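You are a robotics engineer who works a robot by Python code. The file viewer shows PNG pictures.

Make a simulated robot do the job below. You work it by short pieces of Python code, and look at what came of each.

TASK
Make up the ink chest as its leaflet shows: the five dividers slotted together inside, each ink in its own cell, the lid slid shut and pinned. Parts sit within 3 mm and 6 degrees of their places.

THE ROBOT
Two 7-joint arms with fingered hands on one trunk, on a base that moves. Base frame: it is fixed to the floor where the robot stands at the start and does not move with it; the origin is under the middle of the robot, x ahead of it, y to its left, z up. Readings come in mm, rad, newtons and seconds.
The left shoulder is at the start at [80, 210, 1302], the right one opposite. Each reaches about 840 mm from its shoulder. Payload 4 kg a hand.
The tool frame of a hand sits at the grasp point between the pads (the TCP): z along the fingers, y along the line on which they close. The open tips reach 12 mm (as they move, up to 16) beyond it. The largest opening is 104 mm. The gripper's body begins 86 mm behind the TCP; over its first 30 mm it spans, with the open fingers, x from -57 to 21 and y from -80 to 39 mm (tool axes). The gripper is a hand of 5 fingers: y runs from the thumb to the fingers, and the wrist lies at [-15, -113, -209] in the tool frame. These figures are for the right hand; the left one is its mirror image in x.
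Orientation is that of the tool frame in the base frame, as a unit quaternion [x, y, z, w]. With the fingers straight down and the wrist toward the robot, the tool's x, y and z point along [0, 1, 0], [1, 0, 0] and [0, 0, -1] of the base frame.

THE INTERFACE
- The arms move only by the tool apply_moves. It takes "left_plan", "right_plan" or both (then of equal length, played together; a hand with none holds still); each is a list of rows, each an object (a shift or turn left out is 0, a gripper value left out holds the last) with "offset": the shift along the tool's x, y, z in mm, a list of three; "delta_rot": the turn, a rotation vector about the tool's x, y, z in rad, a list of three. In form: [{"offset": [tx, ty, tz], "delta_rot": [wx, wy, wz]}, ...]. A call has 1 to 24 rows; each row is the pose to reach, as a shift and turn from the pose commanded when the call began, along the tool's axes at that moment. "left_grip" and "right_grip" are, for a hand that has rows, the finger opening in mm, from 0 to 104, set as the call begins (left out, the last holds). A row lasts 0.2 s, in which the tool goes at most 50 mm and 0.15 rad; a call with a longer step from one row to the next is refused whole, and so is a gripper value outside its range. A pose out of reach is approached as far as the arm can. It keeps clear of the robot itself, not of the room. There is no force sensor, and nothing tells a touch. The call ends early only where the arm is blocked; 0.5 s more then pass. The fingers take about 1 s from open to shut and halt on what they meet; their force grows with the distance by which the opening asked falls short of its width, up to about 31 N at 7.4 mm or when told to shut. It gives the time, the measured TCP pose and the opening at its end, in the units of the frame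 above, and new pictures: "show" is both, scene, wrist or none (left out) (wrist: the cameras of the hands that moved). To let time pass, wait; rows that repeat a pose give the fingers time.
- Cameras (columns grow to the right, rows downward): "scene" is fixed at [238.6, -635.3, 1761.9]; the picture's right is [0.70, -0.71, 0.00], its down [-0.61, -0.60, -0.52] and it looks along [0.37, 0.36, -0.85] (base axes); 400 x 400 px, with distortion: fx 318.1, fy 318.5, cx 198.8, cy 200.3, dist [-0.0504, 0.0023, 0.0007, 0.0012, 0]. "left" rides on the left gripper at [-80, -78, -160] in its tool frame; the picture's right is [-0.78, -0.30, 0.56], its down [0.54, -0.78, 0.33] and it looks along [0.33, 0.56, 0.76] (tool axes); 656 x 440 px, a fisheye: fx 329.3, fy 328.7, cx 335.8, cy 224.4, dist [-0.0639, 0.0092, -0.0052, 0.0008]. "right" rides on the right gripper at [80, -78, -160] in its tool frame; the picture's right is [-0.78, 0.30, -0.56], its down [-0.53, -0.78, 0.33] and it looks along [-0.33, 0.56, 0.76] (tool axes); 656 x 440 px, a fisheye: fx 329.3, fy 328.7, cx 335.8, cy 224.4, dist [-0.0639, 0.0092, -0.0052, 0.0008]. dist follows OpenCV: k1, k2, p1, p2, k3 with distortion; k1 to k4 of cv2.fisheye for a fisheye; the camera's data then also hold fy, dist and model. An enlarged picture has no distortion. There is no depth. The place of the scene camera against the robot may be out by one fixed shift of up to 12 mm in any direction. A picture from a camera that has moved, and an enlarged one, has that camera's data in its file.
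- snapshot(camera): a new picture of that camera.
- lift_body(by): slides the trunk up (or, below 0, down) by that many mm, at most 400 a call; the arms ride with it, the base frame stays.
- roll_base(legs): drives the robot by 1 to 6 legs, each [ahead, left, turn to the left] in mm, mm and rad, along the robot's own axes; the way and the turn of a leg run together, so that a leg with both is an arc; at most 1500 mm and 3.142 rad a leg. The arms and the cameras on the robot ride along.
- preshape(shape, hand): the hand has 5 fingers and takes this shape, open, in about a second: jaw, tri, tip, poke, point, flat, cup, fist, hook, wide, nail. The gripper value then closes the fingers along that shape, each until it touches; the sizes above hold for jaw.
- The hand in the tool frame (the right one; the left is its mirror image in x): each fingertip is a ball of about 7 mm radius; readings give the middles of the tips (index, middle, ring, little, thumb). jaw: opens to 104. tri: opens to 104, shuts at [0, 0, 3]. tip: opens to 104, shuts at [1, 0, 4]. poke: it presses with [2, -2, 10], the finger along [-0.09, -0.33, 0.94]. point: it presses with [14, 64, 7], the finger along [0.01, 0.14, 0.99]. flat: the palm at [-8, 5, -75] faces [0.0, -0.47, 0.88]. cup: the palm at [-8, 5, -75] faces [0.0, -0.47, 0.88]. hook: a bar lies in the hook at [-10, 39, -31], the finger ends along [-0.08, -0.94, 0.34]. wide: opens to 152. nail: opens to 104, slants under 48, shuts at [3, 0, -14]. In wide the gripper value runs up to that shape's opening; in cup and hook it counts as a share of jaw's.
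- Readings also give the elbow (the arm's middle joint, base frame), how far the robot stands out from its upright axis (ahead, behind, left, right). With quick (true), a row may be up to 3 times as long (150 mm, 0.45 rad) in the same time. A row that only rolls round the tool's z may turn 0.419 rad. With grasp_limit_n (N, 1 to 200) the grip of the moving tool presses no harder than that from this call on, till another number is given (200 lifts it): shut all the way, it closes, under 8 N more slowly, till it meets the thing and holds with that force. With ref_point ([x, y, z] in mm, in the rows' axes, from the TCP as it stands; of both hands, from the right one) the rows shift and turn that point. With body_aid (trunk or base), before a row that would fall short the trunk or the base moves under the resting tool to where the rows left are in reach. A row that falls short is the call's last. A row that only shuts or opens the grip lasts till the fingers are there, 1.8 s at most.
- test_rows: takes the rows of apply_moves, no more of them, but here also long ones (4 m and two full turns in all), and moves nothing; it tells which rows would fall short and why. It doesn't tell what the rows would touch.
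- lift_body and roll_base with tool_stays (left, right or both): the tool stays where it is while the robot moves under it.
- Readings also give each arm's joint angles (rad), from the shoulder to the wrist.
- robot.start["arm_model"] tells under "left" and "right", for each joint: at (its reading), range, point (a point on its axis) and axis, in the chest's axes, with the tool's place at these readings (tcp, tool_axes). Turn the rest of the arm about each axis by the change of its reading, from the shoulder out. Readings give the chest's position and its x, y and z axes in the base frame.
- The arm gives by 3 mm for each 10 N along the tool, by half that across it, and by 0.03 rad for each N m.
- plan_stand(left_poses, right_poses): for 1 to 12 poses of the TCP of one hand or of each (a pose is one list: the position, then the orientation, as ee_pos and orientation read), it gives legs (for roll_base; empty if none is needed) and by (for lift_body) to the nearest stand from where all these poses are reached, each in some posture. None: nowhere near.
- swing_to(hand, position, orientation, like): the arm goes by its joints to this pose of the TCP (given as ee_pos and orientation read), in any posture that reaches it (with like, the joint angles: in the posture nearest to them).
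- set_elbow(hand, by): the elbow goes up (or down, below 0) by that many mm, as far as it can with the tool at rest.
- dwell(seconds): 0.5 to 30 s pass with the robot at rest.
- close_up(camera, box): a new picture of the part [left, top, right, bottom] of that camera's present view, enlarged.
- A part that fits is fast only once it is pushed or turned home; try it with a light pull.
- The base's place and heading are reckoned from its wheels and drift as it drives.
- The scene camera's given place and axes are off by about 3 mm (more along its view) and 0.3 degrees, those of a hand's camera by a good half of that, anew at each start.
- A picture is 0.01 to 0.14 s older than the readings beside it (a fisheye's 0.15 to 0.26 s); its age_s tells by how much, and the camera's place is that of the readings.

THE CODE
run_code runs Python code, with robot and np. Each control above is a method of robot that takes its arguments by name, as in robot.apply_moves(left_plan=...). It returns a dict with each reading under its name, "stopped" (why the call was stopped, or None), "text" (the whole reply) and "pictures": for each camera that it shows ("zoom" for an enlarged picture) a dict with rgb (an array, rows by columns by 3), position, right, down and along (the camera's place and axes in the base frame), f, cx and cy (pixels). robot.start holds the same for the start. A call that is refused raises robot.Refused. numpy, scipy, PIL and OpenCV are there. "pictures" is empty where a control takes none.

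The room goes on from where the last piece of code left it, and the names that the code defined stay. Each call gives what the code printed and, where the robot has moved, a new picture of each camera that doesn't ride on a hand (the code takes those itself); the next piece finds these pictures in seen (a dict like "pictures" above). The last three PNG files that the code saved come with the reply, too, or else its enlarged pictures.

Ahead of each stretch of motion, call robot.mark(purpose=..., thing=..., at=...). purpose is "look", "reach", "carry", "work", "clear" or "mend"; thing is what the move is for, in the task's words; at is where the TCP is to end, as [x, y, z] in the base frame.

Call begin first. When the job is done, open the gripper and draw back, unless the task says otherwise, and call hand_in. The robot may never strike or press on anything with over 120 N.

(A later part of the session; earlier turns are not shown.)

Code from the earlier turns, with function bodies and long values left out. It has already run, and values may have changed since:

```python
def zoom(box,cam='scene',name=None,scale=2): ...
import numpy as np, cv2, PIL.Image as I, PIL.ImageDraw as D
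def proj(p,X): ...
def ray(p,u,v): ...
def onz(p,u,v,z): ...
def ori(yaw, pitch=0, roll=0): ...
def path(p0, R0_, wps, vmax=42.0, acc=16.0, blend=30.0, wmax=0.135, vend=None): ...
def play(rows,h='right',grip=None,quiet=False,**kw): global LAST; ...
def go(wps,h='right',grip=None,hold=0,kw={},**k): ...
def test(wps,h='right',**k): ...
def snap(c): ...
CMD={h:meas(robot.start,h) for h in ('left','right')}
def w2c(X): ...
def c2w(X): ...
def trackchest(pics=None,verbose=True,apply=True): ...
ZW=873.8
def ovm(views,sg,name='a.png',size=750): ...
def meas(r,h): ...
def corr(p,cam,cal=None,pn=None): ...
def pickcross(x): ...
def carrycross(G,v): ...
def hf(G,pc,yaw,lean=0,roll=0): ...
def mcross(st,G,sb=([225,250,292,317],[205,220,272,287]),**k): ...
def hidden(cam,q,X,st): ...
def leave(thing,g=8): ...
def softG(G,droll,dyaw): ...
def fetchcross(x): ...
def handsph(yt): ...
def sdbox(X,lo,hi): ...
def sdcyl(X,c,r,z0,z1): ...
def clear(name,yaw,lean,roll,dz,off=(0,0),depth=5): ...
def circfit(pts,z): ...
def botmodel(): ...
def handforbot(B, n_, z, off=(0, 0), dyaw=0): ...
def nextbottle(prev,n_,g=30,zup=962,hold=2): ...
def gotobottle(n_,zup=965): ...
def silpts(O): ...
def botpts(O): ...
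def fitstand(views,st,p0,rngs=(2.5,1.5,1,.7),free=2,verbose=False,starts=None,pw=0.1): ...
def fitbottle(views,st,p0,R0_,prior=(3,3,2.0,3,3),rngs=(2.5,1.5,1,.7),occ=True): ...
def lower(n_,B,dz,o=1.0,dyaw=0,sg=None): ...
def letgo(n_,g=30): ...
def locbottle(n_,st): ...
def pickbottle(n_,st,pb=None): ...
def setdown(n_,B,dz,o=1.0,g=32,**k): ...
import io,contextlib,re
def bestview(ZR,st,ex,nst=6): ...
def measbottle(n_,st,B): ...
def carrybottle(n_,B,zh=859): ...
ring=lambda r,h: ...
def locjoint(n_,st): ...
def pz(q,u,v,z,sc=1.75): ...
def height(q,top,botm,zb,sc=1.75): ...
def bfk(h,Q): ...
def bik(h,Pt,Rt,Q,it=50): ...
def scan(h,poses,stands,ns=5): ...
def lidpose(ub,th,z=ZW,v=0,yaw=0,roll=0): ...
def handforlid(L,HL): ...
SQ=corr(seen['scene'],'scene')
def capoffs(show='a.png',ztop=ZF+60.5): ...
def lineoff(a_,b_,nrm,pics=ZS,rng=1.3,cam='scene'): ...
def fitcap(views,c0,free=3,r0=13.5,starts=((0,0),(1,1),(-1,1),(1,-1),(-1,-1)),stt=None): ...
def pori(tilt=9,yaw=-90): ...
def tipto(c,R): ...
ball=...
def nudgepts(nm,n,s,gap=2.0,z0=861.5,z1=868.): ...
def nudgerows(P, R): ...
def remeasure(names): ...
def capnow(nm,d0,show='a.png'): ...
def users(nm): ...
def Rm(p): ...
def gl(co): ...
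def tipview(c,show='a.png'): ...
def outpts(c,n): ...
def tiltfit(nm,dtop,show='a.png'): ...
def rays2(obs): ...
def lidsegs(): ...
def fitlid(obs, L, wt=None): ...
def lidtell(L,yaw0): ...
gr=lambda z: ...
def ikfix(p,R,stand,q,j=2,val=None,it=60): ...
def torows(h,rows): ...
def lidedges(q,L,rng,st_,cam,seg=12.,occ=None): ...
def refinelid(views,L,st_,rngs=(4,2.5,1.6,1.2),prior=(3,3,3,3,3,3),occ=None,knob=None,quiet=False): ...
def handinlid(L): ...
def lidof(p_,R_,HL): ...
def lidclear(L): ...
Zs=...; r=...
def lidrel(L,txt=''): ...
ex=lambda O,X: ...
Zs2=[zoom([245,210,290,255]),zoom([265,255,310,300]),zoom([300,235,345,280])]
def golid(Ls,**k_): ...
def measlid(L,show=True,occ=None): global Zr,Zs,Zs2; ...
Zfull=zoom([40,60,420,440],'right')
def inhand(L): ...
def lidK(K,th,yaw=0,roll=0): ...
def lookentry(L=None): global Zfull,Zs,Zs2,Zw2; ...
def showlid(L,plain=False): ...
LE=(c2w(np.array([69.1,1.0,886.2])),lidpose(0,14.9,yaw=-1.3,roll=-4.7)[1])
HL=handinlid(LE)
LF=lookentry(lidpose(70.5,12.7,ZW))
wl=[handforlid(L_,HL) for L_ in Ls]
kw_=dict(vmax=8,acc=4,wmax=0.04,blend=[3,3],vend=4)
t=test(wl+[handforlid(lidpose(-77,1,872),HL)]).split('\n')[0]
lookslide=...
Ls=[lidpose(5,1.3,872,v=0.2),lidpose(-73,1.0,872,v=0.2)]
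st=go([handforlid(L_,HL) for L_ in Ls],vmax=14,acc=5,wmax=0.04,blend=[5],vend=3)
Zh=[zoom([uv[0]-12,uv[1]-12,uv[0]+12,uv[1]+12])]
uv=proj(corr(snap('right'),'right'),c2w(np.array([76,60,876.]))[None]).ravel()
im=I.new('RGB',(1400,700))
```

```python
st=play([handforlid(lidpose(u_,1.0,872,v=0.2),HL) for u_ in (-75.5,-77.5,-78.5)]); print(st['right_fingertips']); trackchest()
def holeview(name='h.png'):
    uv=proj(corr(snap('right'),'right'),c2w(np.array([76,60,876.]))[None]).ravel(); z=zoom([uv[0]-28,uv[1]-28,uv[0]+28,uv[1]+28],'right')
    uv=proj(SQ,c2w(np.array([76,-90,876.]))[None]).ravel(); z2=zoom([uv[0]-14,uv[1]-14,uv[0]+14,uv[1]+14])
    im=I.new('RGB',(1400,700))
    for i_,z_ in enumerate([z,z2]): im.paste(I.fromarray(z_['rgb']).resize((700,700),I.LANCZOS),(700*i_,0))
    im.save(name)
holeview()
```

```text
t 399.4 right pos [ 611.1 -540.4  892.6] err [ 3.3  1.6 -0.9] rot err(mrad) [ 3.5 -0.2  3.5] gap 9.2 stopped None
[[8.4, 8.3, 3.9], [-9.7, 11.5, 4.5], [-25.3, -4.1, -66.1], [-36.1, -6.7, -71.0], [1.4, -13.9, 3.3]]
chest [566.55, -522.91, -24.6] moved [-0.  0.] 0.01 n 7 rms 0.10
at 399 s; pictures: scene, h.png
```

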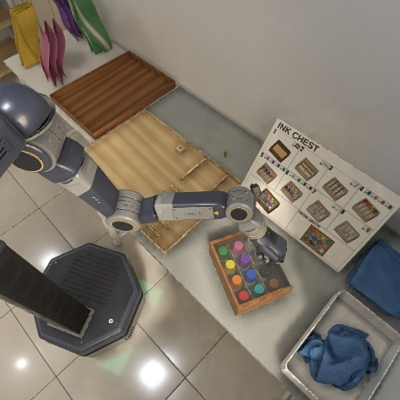

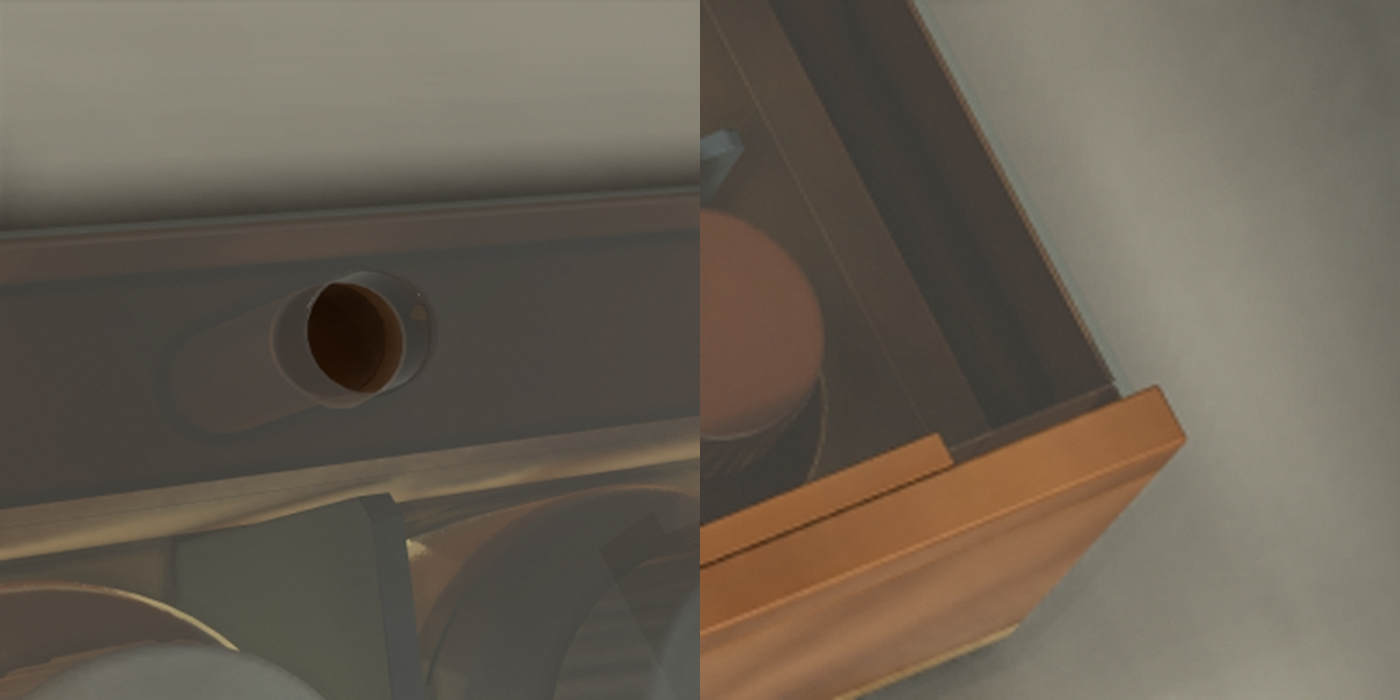

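```python
p0,R0_=CMD['right']
robot.mark(purpose='clear',thing='lid',at=(p0+[0,0,50]).tolist())
play([(p0+[0,0,1.5],R0_),(p0+[0,0,4],R0_)],grip=27)
holeview('h.png')
PIN=np.array([863.5,-165.0,835.]); Rpn=ori(-50)
w=[(p0+[0,0,55],R0_),([PIN[0]-10,PIN[1]-10,925],Rpn),([PIN[0],PIN[1],861],Rpn)]
t=test(w,blend=[25,35],vend=6).split('\n')[0]; print(t)
rows=path(*CMD['right'],w,blend=[25,35],vend=6); print(np.round([r_[0] for r_ in rows]))
```

```text
t 400.9 right pos [ 609.8 -540.3  896.8] err [ 2.   1.7 -0.7] rot err(mrad) [ 5.9 -1.7  3.3] gap 27.7 stopped None
every row is in reach
[[ 608. -542.  910.]
 [ 609. -540.  937.]
 [ 629. -510.  946.]
 [ 651. -477.  944.]
 [ 673. -444.  942.]
 [ 695. -411.  940.]
 [ 717. -378.  938.]
 [ 739. -345.  936.]
 [ 762. -312.  934.]
 [ 784. -279.  932.]
 [ 806. -246.  930.]
 [ 828. -213.  927.]
 [ 849. -182.  918.]
 [ 859. -169.  887.]
 [ 863. -166.  867.]
 [ 864. -165.  861.]]
at 401 s; pictures: scene, h.png
```

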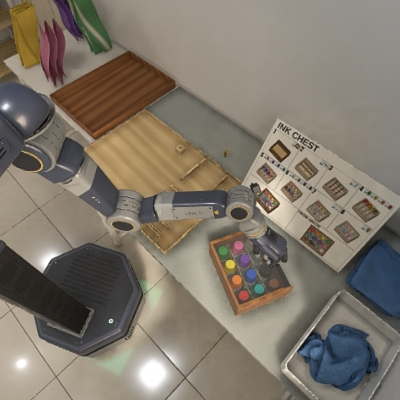

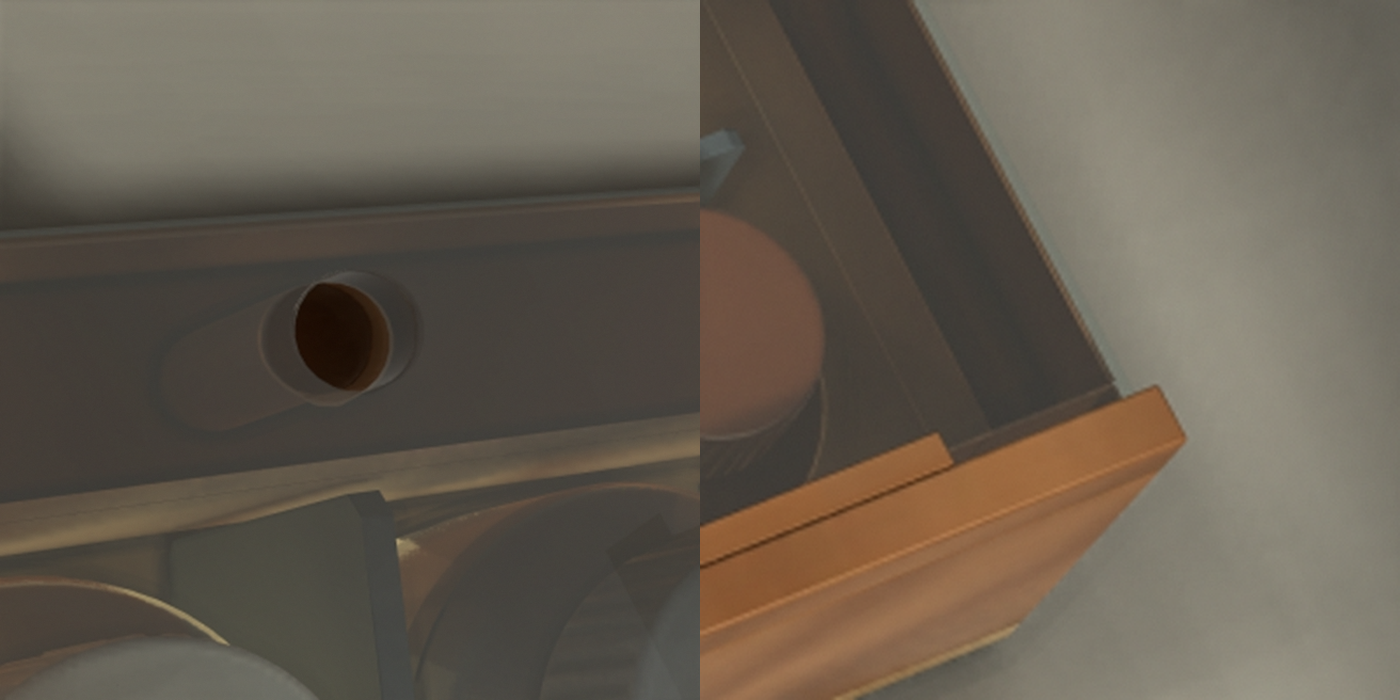

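```python
robot.mark(purpose='reach',thing='pin',at=[PIN[0],PIN[1],833.])
st=go(w,blend=[25,35],vend=6); print(st['right_fingertips'],st['right_joint angles']); trackchest()
uvp=proj(SQ,(PIN-[0,0,10])[None]).ravel(); ZP=[zoom([255,260,335,340],'right'),zoom([uvp[0]-12,uvp[1]-14,uvp[0]+12,uvp[1]+10])]
im=I.new('RGB',(1800,900))
for i_,z in enumerate(ZP): im.paste(I.fromarray(z['rgb']).resize((900,900),I.LANCZOS),(900*i_,0))
im.save('k.png')
z=zoom([200,210,305,325],'scene','s.png',2)
uv=proj(SQ,c2w(np.array([76,60,876.]))[None]).ravel(); ZH=zoom([uv[0]-8,uv[1]-8,uv[0]+8,uv[1]+8],'scene','h.png',2)
```

```text
t 405.3 right pos [ 863.9 -164.7  859.7] err [ 0.4  0.3 -1.3] rot err(mrad) [ 8.2  0.9 -4. ] gap 27.7 stopped None
[[9.7, 20.8, 3.3], [-8.7, 21.0, 4.4], [-25.0, -7.1, -55.9], [-36.5, -7.7, -61.8], [0.1, -22.0, 3.2]] [0.511, 0.686, -0.229, 0.881, -0.419, -1.225, 1.11]
chest [566.6, -522.96, -24.64] moved [ 0.1 -0. ] -0.04 n 10 rms 0.14
at 405 s; pictures: scene, k.png, s.png, h.png
```

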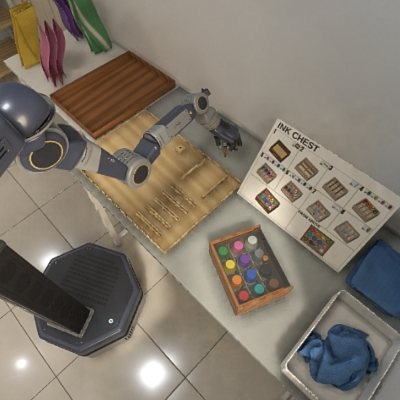

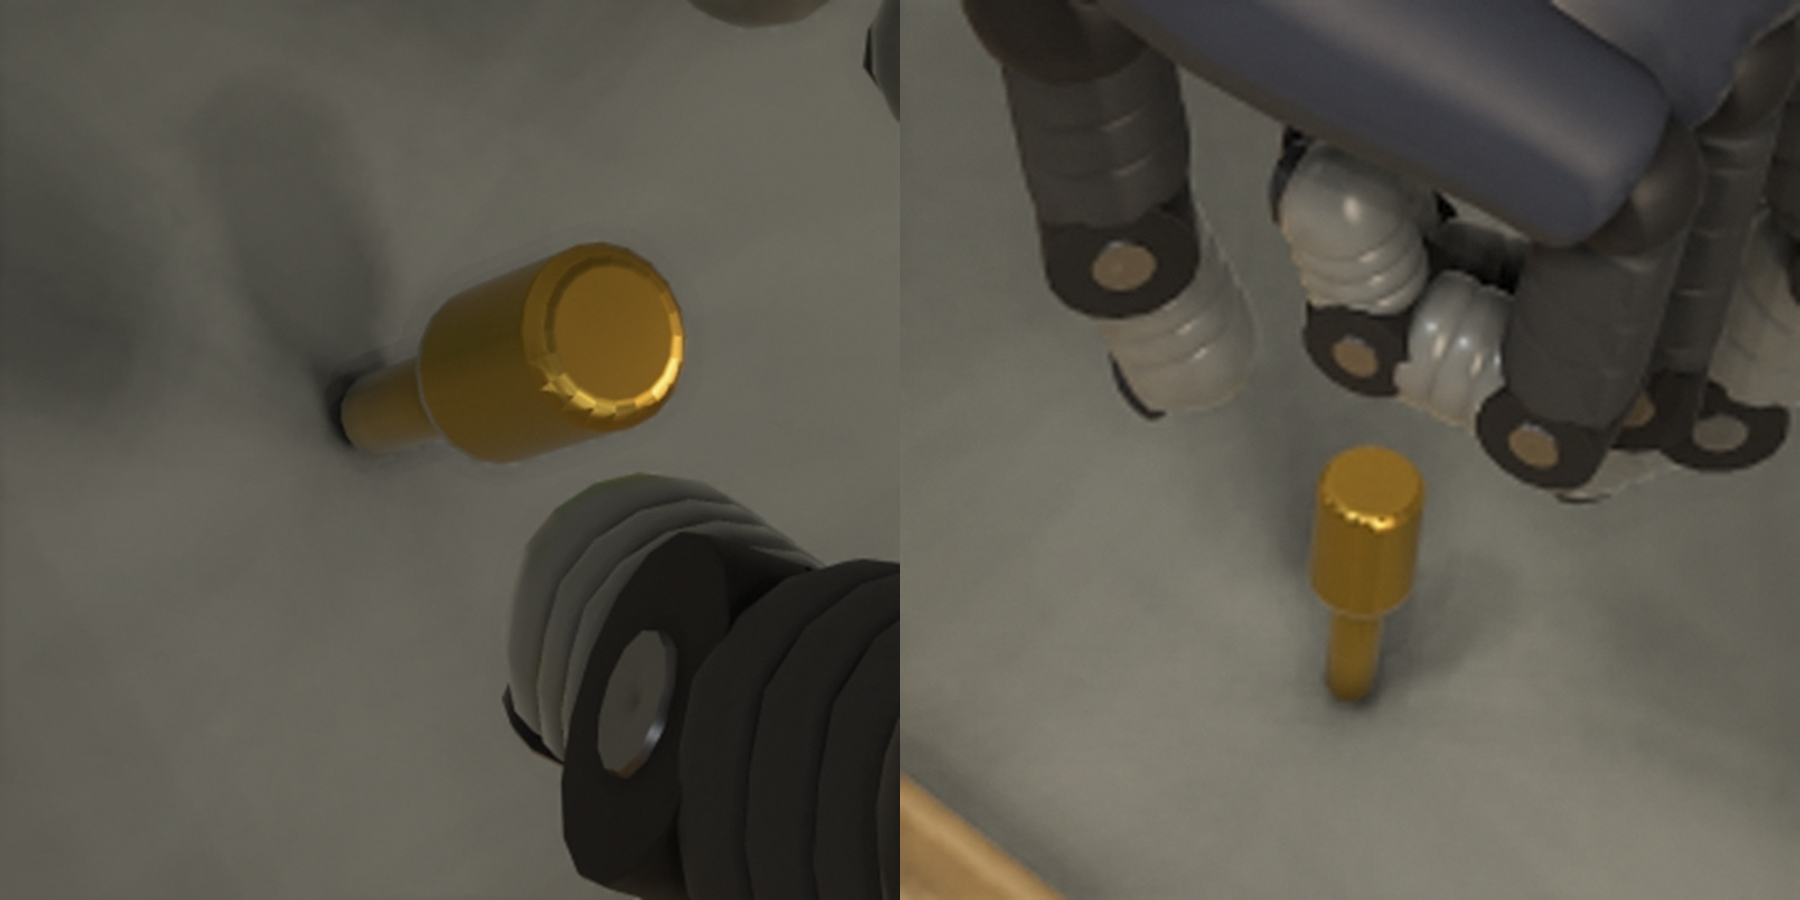

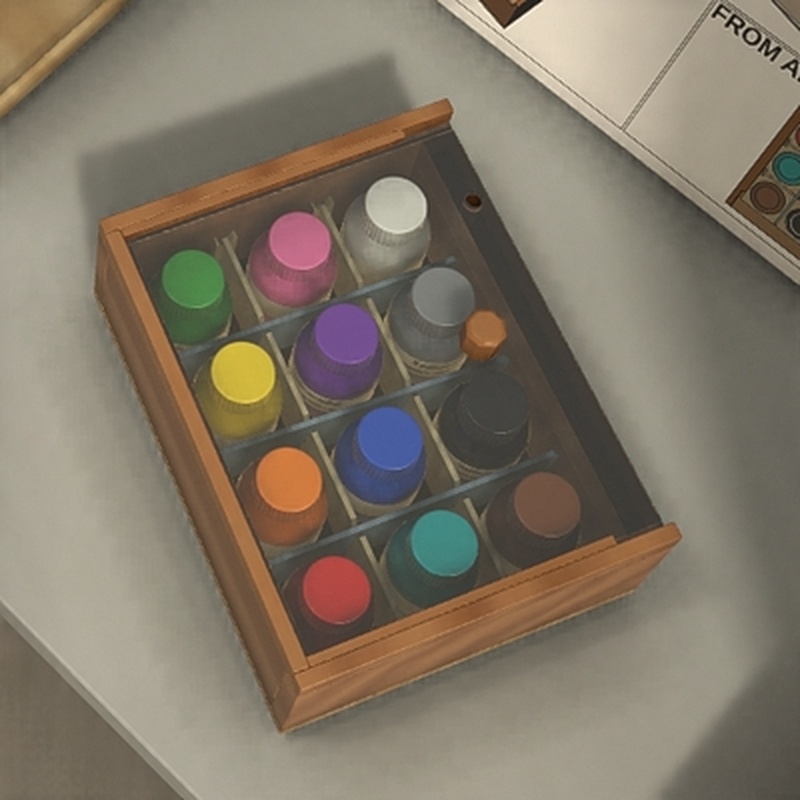

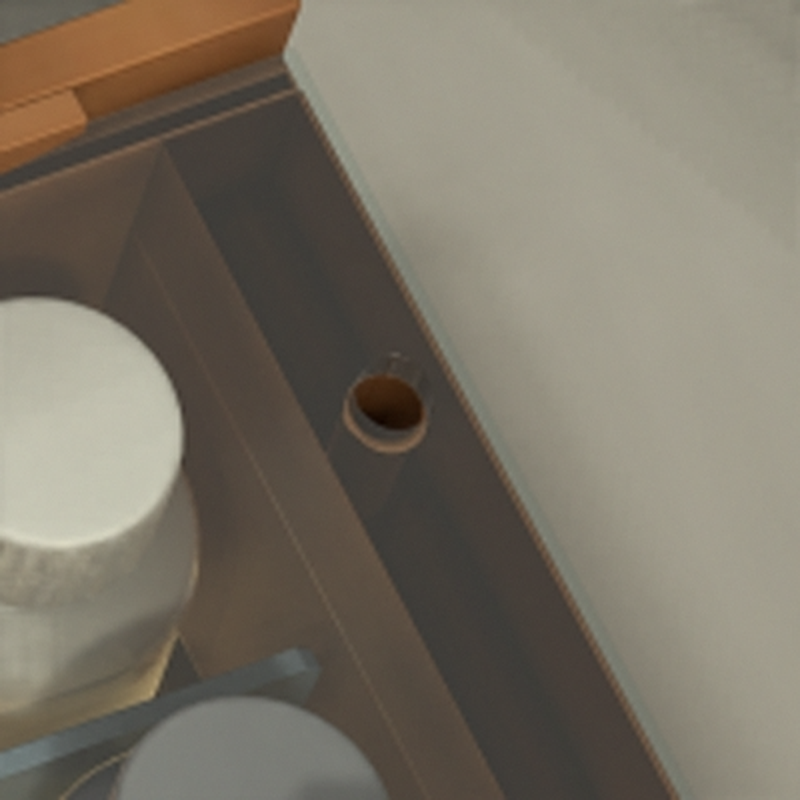

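```python
import inspect
for nm,(w,s) in {'top':((612,333),(473,481)),'foot':((372,413),(450,681))}.items():
    print(nm, rays2([(corr(ZP[0],'right'),w[0]*656/900,w[1]*656/900),(corr(ZP[1],'scene'),s[0]*400/900,s[1]*400/900)]))
print(CMD['right'])
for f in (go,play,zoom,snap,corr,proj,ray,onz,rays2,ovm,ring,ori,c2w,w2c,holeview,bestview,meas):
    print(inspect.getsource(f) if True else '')
```

```text
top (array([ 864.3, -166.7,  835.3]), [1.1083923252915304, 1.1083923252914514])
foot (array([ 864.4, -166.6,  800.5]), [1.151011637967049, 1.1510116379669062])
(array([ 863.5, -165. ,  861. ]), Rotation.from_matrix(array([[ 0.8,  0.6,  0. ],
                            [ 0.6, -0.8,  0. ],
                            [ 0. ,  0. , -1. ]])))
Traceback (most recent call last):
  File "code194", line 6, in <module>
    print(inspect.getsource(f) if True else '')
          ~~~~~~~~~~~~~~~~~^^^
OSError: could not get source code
at 405 s; pictures: none, as the robot has not moved
```

```python
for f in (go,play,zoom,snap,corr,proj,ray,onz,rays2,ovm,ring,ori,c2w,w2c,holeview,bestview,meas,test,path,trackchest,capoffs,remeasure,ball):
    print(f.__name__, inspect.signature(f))
from PIL import Image
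for i,n in enumerate(['zp0','zp1']):
    Image.fromarray(ZP[i]['rgb']).resize((900,int(900*ZP[i]['rgb'].shape[0]/ZP[i]['rgb'].shape[1])),Image.LANCZOS).save(f'/tmp/{n}.png')
print(type(ZH))
```

```text
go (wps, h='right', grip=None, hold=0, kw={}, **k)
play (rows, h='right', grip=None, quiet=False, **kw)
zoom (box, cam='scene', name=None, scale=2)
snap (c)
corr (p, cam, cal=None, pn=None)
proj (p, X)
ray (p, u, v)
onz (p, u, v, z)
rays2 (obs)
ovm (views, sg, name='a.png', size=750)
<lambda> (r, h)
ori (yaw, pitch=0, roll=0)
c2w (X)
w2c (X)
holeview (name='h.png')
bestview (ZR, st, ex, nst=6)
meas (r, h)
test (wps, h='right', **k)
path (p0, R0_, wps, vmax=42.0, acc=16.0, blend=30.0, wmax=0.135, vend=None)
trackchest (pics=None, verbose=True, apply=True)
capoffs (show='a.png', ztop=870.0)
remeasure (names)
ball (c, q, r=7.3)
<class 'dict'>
at 405 s; pictures: zp0.png, zp1.png
```

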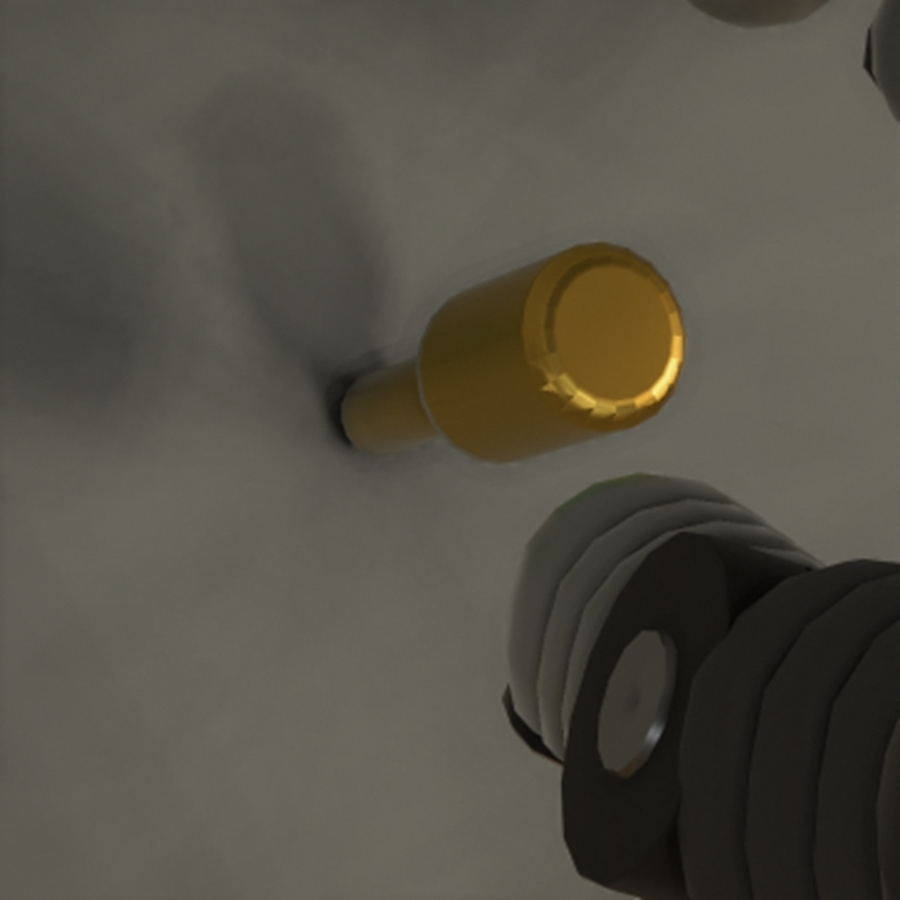

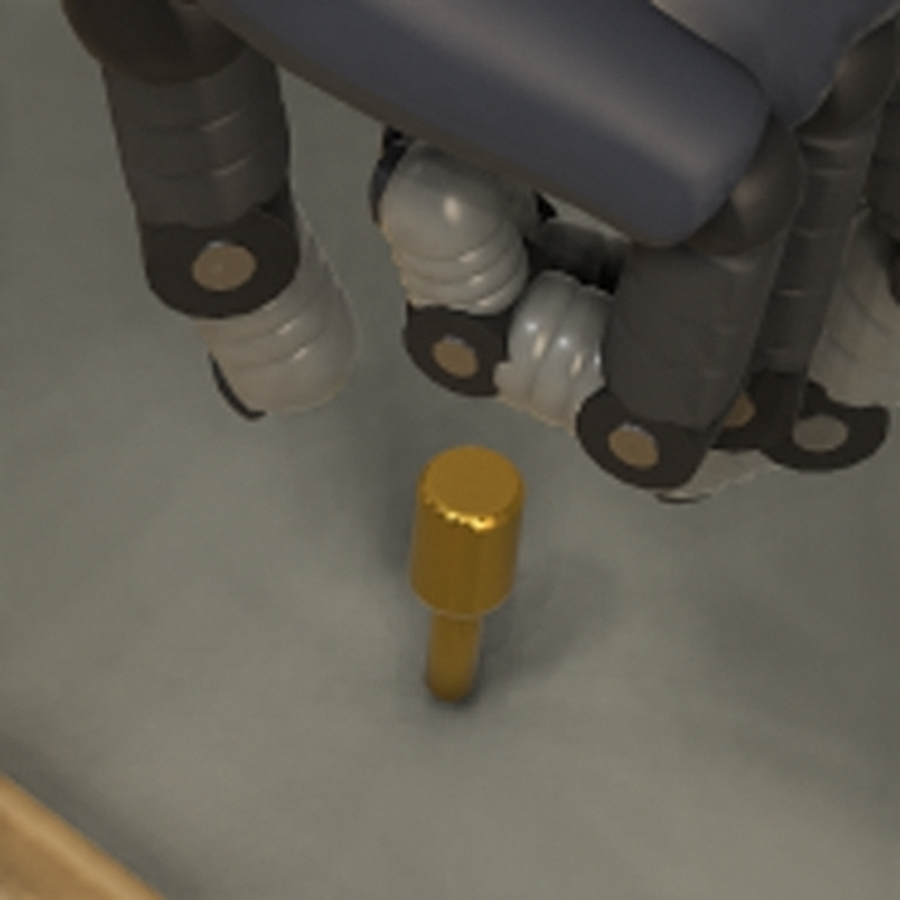

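```python
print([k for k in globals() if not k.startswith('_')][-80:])
print(ring(6,0) if False else '')
x=ring(6,0); print(type(x), len(x), np.array(x).shape)
b=ball(np.array([0,0,0.]),corr(ZP[0],'right')); print(type(b), np.array(b).shape)
for z in (799,801,803):
    print(z, onz(corr(ZP[0],'right'),372*656/900,413*656/900,z), onz(corr(ZP[1],'scene'),450*400/900,681*400/900,z))
print(r['text'] if isinstance(r,dict) else type(r))
```

```text
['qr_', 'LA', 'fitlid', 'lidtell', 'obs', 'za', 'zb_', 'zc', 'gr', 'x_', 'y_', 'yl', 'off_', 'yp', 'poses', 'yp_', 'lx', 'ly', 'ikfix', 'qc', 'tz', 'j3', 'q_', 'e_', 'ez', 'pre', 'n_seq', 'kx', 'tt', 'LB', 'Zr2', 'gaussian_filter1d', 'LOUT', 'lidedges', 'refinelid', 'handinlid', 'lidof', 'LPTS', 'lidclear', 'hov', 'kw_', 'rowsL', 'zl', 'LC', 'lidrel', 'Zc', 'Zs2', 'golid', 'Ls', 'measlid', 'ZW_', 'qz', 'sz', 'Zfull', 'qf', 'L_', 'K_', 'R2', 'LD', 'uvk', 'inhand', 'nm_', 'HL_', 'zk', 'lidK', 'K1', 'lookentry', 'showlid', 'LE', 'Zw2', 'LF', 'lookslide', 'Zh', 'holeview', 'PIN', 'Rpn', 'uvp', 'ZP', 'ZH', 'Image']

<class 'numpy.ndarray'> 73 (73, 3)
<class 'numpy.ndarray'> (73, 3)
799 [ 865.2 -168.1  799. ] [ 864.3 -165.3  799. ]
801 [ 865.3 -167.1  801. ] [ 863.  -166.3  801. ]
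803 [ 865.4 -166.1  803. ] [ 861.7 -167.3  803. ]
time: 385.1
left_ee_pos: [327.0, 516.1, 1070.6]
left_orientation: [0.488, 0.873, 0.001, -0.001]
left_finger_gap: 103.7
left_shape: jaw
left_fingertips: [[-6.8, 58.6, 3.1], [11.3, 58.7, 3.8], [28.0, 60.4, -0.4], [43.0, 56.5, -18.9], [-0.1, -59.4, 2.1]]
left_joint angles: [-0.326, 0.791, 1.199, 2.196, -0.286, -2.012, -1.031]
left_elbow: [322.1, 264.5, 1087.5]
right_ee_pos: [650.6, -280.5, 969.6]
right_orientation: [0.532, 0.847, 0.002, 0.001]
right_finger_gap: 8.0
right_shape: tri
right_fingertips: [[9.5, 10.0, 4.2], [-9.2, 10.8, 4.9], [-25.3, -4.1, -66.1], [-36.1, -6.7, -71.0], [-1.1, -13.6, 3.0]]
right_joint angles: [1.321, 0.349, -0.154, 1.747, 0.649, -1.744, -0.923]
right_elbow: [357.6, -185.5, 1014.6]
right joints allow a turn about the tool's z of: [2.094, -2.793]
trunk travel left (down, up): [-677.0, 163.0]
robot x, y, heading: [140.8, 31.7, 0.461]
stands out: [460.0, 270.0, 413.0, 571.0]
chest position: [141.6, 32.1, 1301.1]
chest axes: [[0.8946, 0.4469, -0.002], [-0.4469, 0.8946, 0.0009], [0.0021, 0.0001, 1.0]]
at 405 s; pictures: none, as the robot has not moved
```

```python
rr=robot.snapshot(camera='right'); print(rr.keys()); print(rr['text'][:1500])
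for nm in ('r','rr_','r_','r2','rl'):
    if nm in globals() and isinstance(globals()[nm],dict) and 'time' in globals()[nm]: print(nm, globals()[nm]['time'])
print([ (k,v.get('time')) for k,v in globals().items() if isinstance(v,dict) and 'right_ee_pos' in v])
```

```text
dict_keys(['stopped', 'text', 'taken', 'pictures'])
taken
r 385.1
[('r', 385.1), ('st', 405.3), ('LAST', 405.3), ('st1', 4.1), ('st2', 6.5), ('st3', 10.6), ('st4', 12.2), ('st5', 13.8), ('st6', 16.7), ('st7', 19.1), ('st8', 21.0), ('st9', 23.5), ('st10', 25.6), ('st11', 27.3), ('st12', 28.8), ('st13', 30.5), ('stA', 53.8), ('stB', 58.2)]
at 405 s; pictures: none, as the robot has not moved
```

```python
print(st['text'])
pm,Rmm=meas(st,'right')
tips=np.array(st['right_fingertips'])
tw=pm+Rmm.apply(tips)
print(tw)
def pinsegs(P,ax=np.array([0,0,1.]),hl=18,sl=16.5,hr=6,sr=3):
    # P head top centre
    ax=ax/np.linalg.norm(ax)
    e1=np.cross(ax,[0,1,0.]);e1/=np.linalg.norm(e1);e2=np.cross(ax,e1)
    t=np.linspace(0,2*np.pi,49)
    C=lambda r_,d_: P-ax*d_+r_*(np.outer(np.cos(t),e1)+np.outer(np.sin(t),e2))
    return [C(hr-1.3,0),C(hr,1.3),C(hr,hl),C(sr,hl+sl-1)]
import cv2
def draw(pic,cam,curves,size=900,q=None):
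    q=q if q is not None else corr(pic,cam)
    im=np.ascontiguousarray(pic['rgb']); k=size/im.shape[1]
    im=cv2.resize(im,None,fx=k,fy=k,interpolation=cv2.INTER_CUBIC)
    for c in curves:
        uv=np.array([proj(q,X) for X in c])[:,:2]
        uv=(uv+0.5)*k-0.5
        cv2.polylines(im,[np.round(uv*16).astype(np.int32)],False,(0,255,255),1,cv2.LINE_AA,4)
    return im
Pp=np.array([864.3,-166.7,835.3])
ims=[]
for pic,cam in ((ZP[0],'right'),(ZP[1],'scene')):
    q=corr(pic,cam)
    ims.append(draw(pic,cam,pinsegs(Pp)+[ball(t_,q) for t_ in tw[[0,1,4]]],800))
Image.fromarray(np.hstack(ims)).save('/tmp/a.png')
```

```text
time: 405.3
left_ee_pos: [326.7, 516.1, 1069.8]
left_orientation: [0.488, 0.873, 0.0, 0.0]
left_finger_gap: 103.7
left_shape: jaw
left_fingertips: [[-6.8, 58.6, 3.1], [11.3, 58.7, 3.8], [28.0, 60.4, -0.4], [43.0, 56.5, -18.9], [-0.1, -59.4, 2.1]]
left_joint angles: [-0.321, 0.794, 1.194, 2.199, -0.29, -2.019, -1.033]
left_elbow: [327.4, 266.6, 1084.0]
right_ee_pos: [863.9, -167.5, 859.7]
right_orientation: [0.94, 0.34, 0.001, -0.004]
right_finger_gap: 27.7
right_shape: tri
right_fingertips: [[9.7, 20.8, 3.3], [-8.7, 21.0, 4.4], [-25.0, -7.1, -55.9], [-36.5, -7.7, -61.8], [0.1, -22.0, 3.2]]
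right_joint angles: [0.511, 0.686, -0.229, 0.881, -0.419, -1.225, 1.11]
right_elbow: [480.0, -133.4, 1056.6]
right joints allow a turn about the tool's z of: [0.698, -1.92]
trunk travel left (down, up): [-677.0, 163.0]
robot x, y, heading: [140.8, 31.7, 0.461]
stands out: [591.0, 270.0, 413.0, 564.0]
chest position: [141.9, 32.5, 1301.0]
chest axes: [[0.8946, 0.4469, -0.0026], [-0.4469, 0.8946, 0.0005], [0.0025, 0.0007, 1.0]]
[[ 884.7 -174.5  856.3]
 [ 870.6 -186.4  855.1]
 [ 840.2 -175.7  915.5]
 [ 831.  -182.6  921.4]
 [ 849.9 -147.7  856.7]]
at 405 s; pictures: a.png
```

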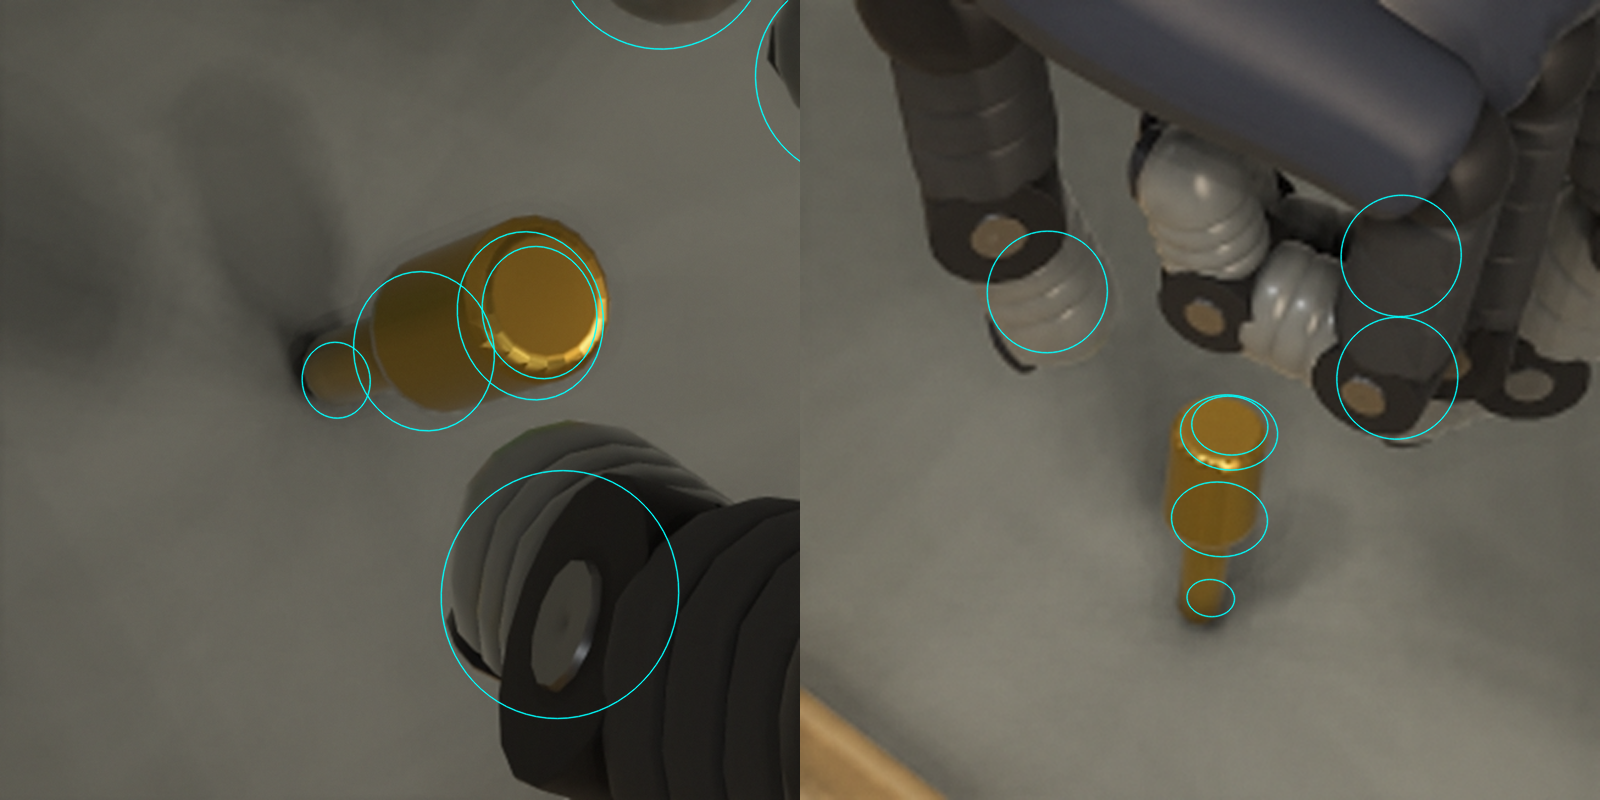

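```python
PG=np.array([864.4,-164.3,835.0])
robot.mark(purpose='reach',thing='pin',at=PG.tolist())
st=go([(PG,Rpn)],vmax=14,acc=8)
pm,Rmm=meas(st,'right'); print(pm, st['right_finger_gap'], st['right_fingertips'])
def zat(X,cam,half):
    p=robot.snapshot(camera=cam)['pictures'][cam]
    if cam=='scene':
        u,v=proj(corr(p,cam),X)[:2]
    else:
        u,v=proj(corr(p,cam),X)[:2]
    return robot.close_up(camera=cam,box=[int(u-half),int(v-half),int(u+half),int(v+half)])['pictures']['zoom']
Z1=[zat(Pp-[0,0,8],'right',55),zat(Pp-[0,0,8],'scene',15)]
tw=pm+Rmm.apply(np.array(st['right_fingertips']))
ims=[]
for pic,cam in zip(Z1,('right','scene')):
    q=corr(pic,cam)
    ims.append(draw(pic,cam,pinsegs(Pp,hl=16,sl=18)+[ball(t_,q) for t_ in tw[[0,1,4]]],800))
Image.fromarray(np.hstack(ims)).save('/tmp/a.png')
```

```text
t 406.4 right pos [ 864.7 -163.5  834.3] err [ 0.3  0.8 -0.7] rot err(mrad) [ 3.8  1.4 -2.1] gap 27.7 stopped None
[ 864.7 -163.5  834.3] 27.7 [[9.7, 20.8, 3.3], [-8.7, 21.0, 4.4], [-25.0, -7.1, -55.9], [-36.5, -7.7, -61.8], [0.1, -22.0, 3.2]]
at 406 s; pictures: scene, a.png
```

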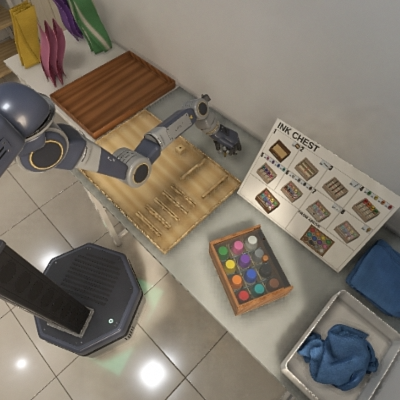

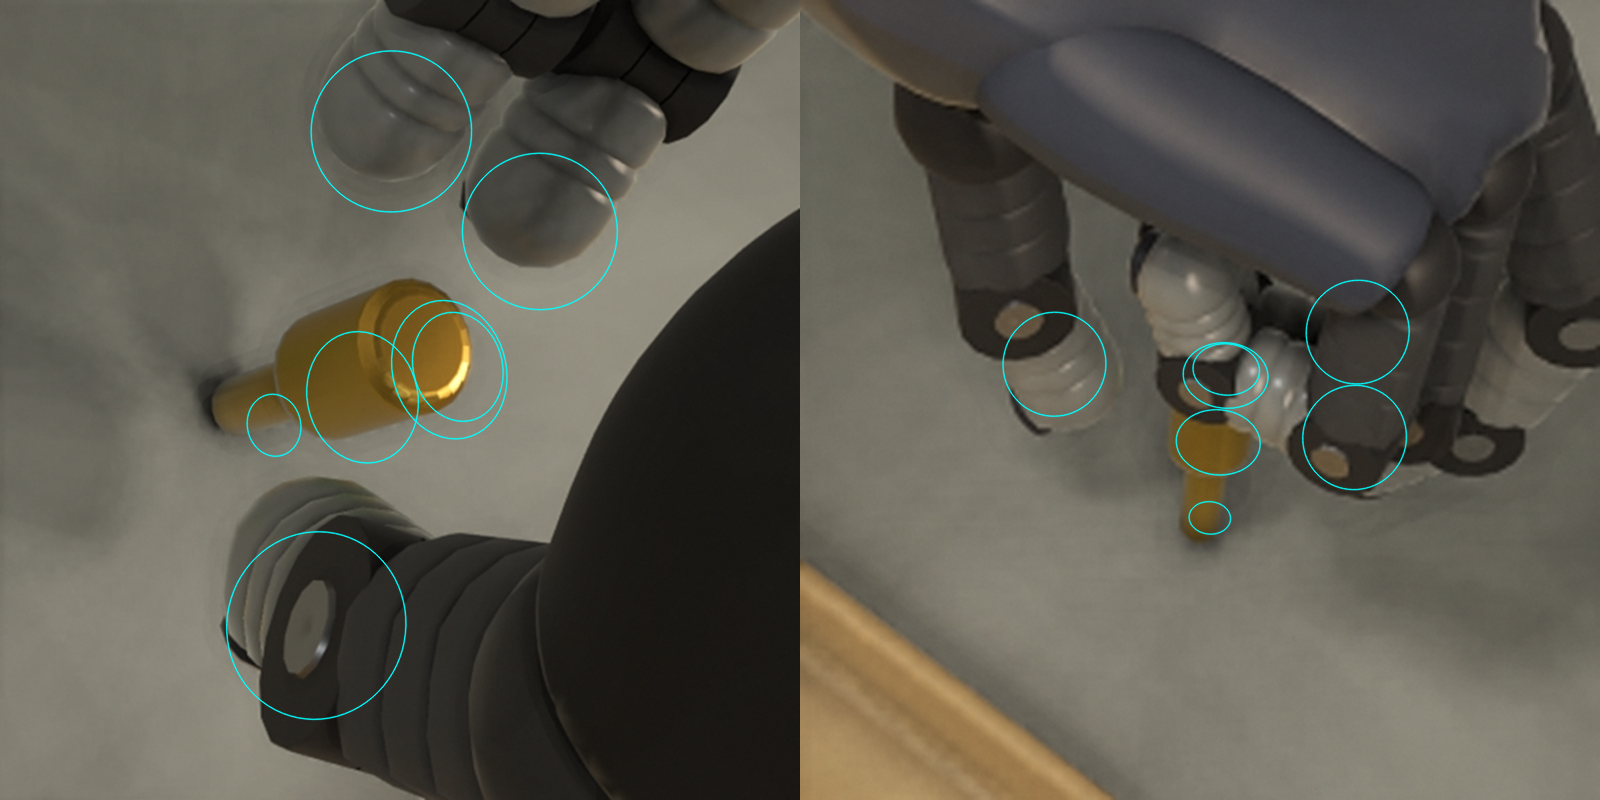

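```python
Z2=[zat(Pp-[0,0,8],'right',55),zat(Pp-[0,0,8],'scene',15)]
print(np.abs(Z2[0]['rgb'].astype(int)-Z1[0]['rgb']).mean(), Z2[0]['position'],Z1[0]['position'], Z2[0].get('age_s'))
q=corr(Z2[0],'right'); k=Z2[0]['rgb'].shape[1]/800
for z in (834,836,838):
    X=onz(q,424*k,339*k,z); print('top',z,X,Rmm.inv().apply(X-pm))
for z in (801,803,805):
    X=onz(q,237*k,403*k,z); print('foot',z,X,Rmm.inv().apply(X-pm))
qs=corr(Z2[1],'scene'); ks=Z2[1]['rgb'].shape[1]/800
print(rays2([(q,237*k,403*k),(qs,401*ks,523*ks)]))
q0_=corr(ZP[0],'right'); print(rays2([(q,424*k,339*k),(corr(ZP[1],'scene'),473*400/900,481*400/900)]))
Image.fromarray(np.hstack([draw(Z2[0],'right',[],800),draw(Z2[1],'scene',[],800)])).save('/tmp/a.png')
```

```text
9.04323908139996 [878.3 -57.8 994.8] [878.3 -57.8 994.8] 0.194
top 834 [ 867.6 -165.4  834. ] [0.9 3.3 0.3]
top 836 [ 867.7 -164.1  836. ] [ 1.9  2.4 -1.7]
top 838 [ 867.9 -162.7  838. ] [ 2.9  1.4 -3.7]
foot 801 [ 867.7 -164.6  801. ] [ 1.5  2.9 33.3]
foot 803 [ 867.8 -163.5  803. ] [ 2.3  2.1 31.3]
foot 805 [ 867.9 -162.4  805. ] [ 3.1  1.3 29.3]
(array([ 866.5, -165.2,  798.3]), [1.2881528052134243, 1.2881528052133975])
(array([ 866.4, -165.4,  832.6]), [1.3631223067965546, 1.3631223067965368])
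at 406 s; pictures: a.png
```

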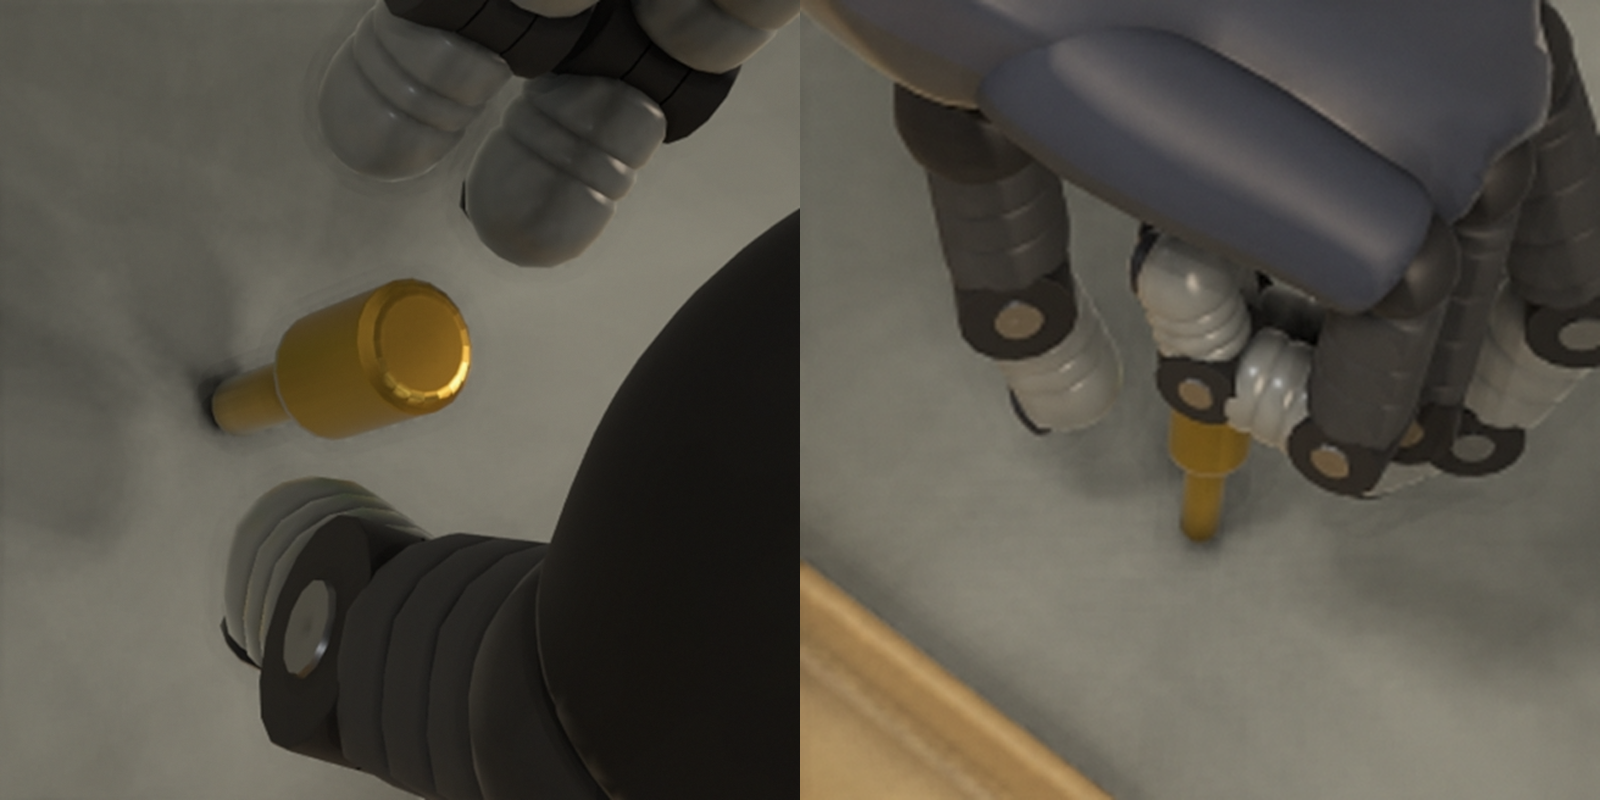

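```python
PG=np.array([865.5,-164.4,834.6])
robot.mark(purpose='reach',thing='pin',at=PG.tolist())
st=play([(PG,Rpn)]*5,'right',0,grasp_limit_n=7)
print(st['right_finger_gap'], st['right_fingertips'])
Z3=[zat(Pp-[0,0,8],'right',55),zat(Pp-[0,0,8],'scene',15)]
Image.fromarray(np.hstack([draw(Z3[0],'right',[],800),draw(Z3[1],'scene',[],800)])).save('/tmp/a.png')
```

```text
t 408.0 right pos [ 866.4 -164.4  835.9] err [0.9 0.  1.3] rot err(mrad) [ 5.   3.9 -4. ] gap 5.4 stopped None
5.4 [[8.5, 6.6, 4.1], [-8.3, 9.9, 4.0], [-25.3, -7.6, -58.5], [-35.7, -7.6, -65.3], [1.1, -10.6, 1.9]]
at 408 s; pictures: scene, a.png
```

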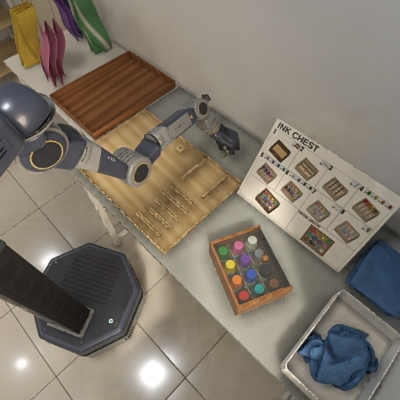

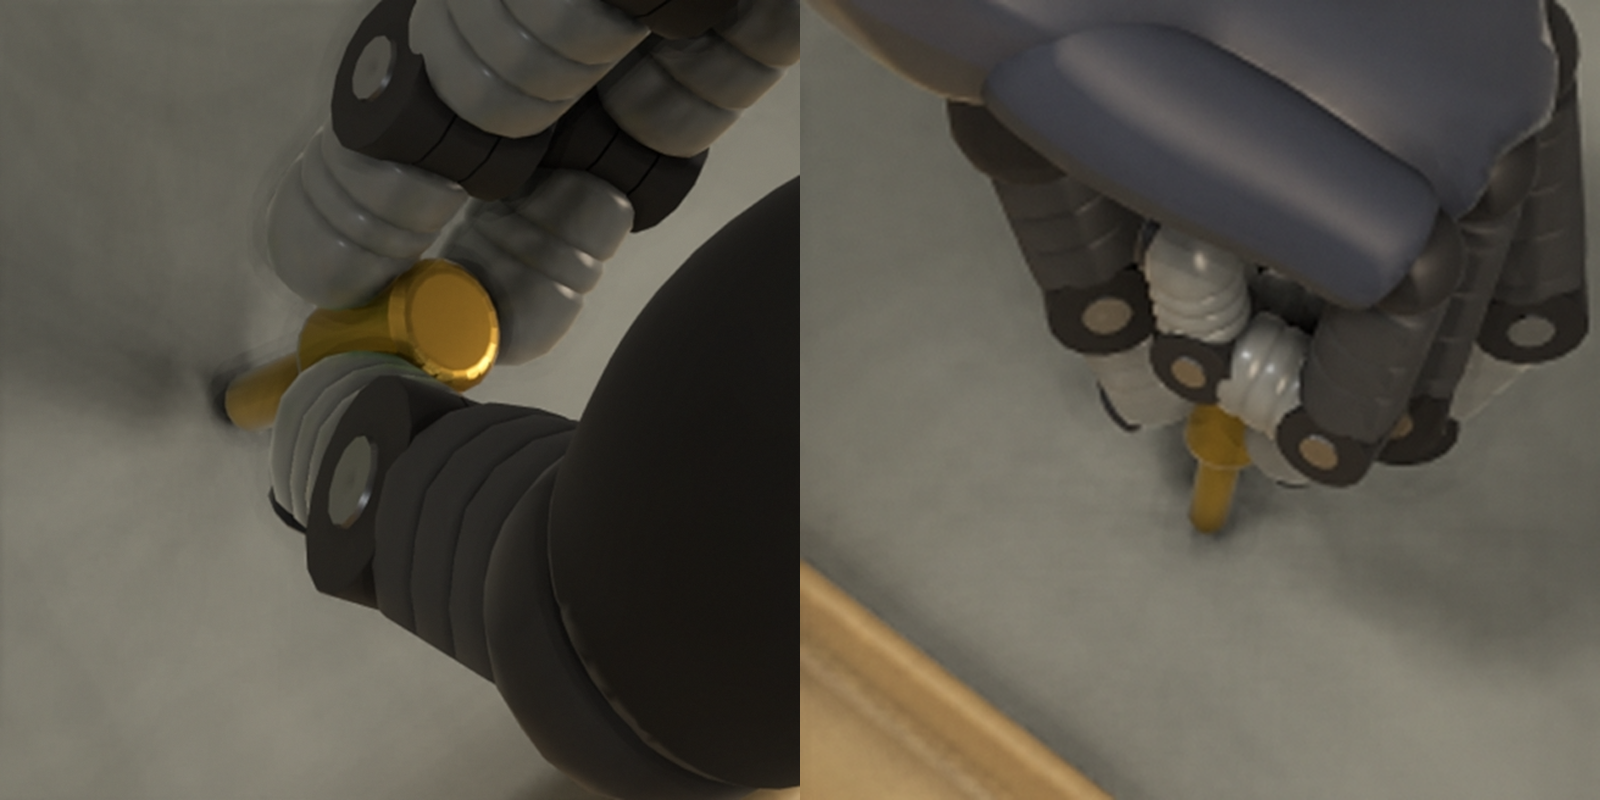

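```python
from scipy.optimize import least_squares
from scipy.spatial.transform import Rotation as Rot
from scipy.ndimage import map_coordinates, gaussian_filter
def yel(pic):
    im=pic['rgb'].astype(float)+4
    return gaussian_filter((im[...,0]-im[...,2])/(im[...,0]+im[...,2]+10),0.8)
def outline(pic,lo=0.2,hi=0.55):
    y_=yel(pic); return y_
ims=[]
for Zs_ in (Z2,Z3):
    row=[]
    for p_ in Zs_:
        y_=yel(p_); row.append(cv2.resize(np.clip(y_*300,0,255).astype(np.uint8),(700,700),interpolation=cv2.INTER_CUBIC))
    ims.append(np.hstack(row))
Image.fromarray(np.vstack(ims)).save('/tmp/a.png')
HOLE=c2w(np.array([75.9,59.9,877.8])); print(HOLE)
wpsP=[(np.array([865.5,-164.4,880.]),Rpn),(np.array([790,-205,930.]),Rpn),(np.array([700,-340,948.]),Rpn),(np.array([660.5,-500.1,945.]),Rpn),(np.array([660.5,-500.1,921.]),Rpn)]
print(test(wpsP))
```

```text
[ 660.6 -500.2  877.8]
every row is in reach
right fingertips at the last pose, as now bent (base frame): [[672.0, -501.0, 916.0], [662.0, -515.0, 916.0], [638.0, -513.0, 979.0], [629.0, -520.0, 985.0], [656.0, -494.0, 918.0]]
at 408 s; pictures: scene, a.png
```

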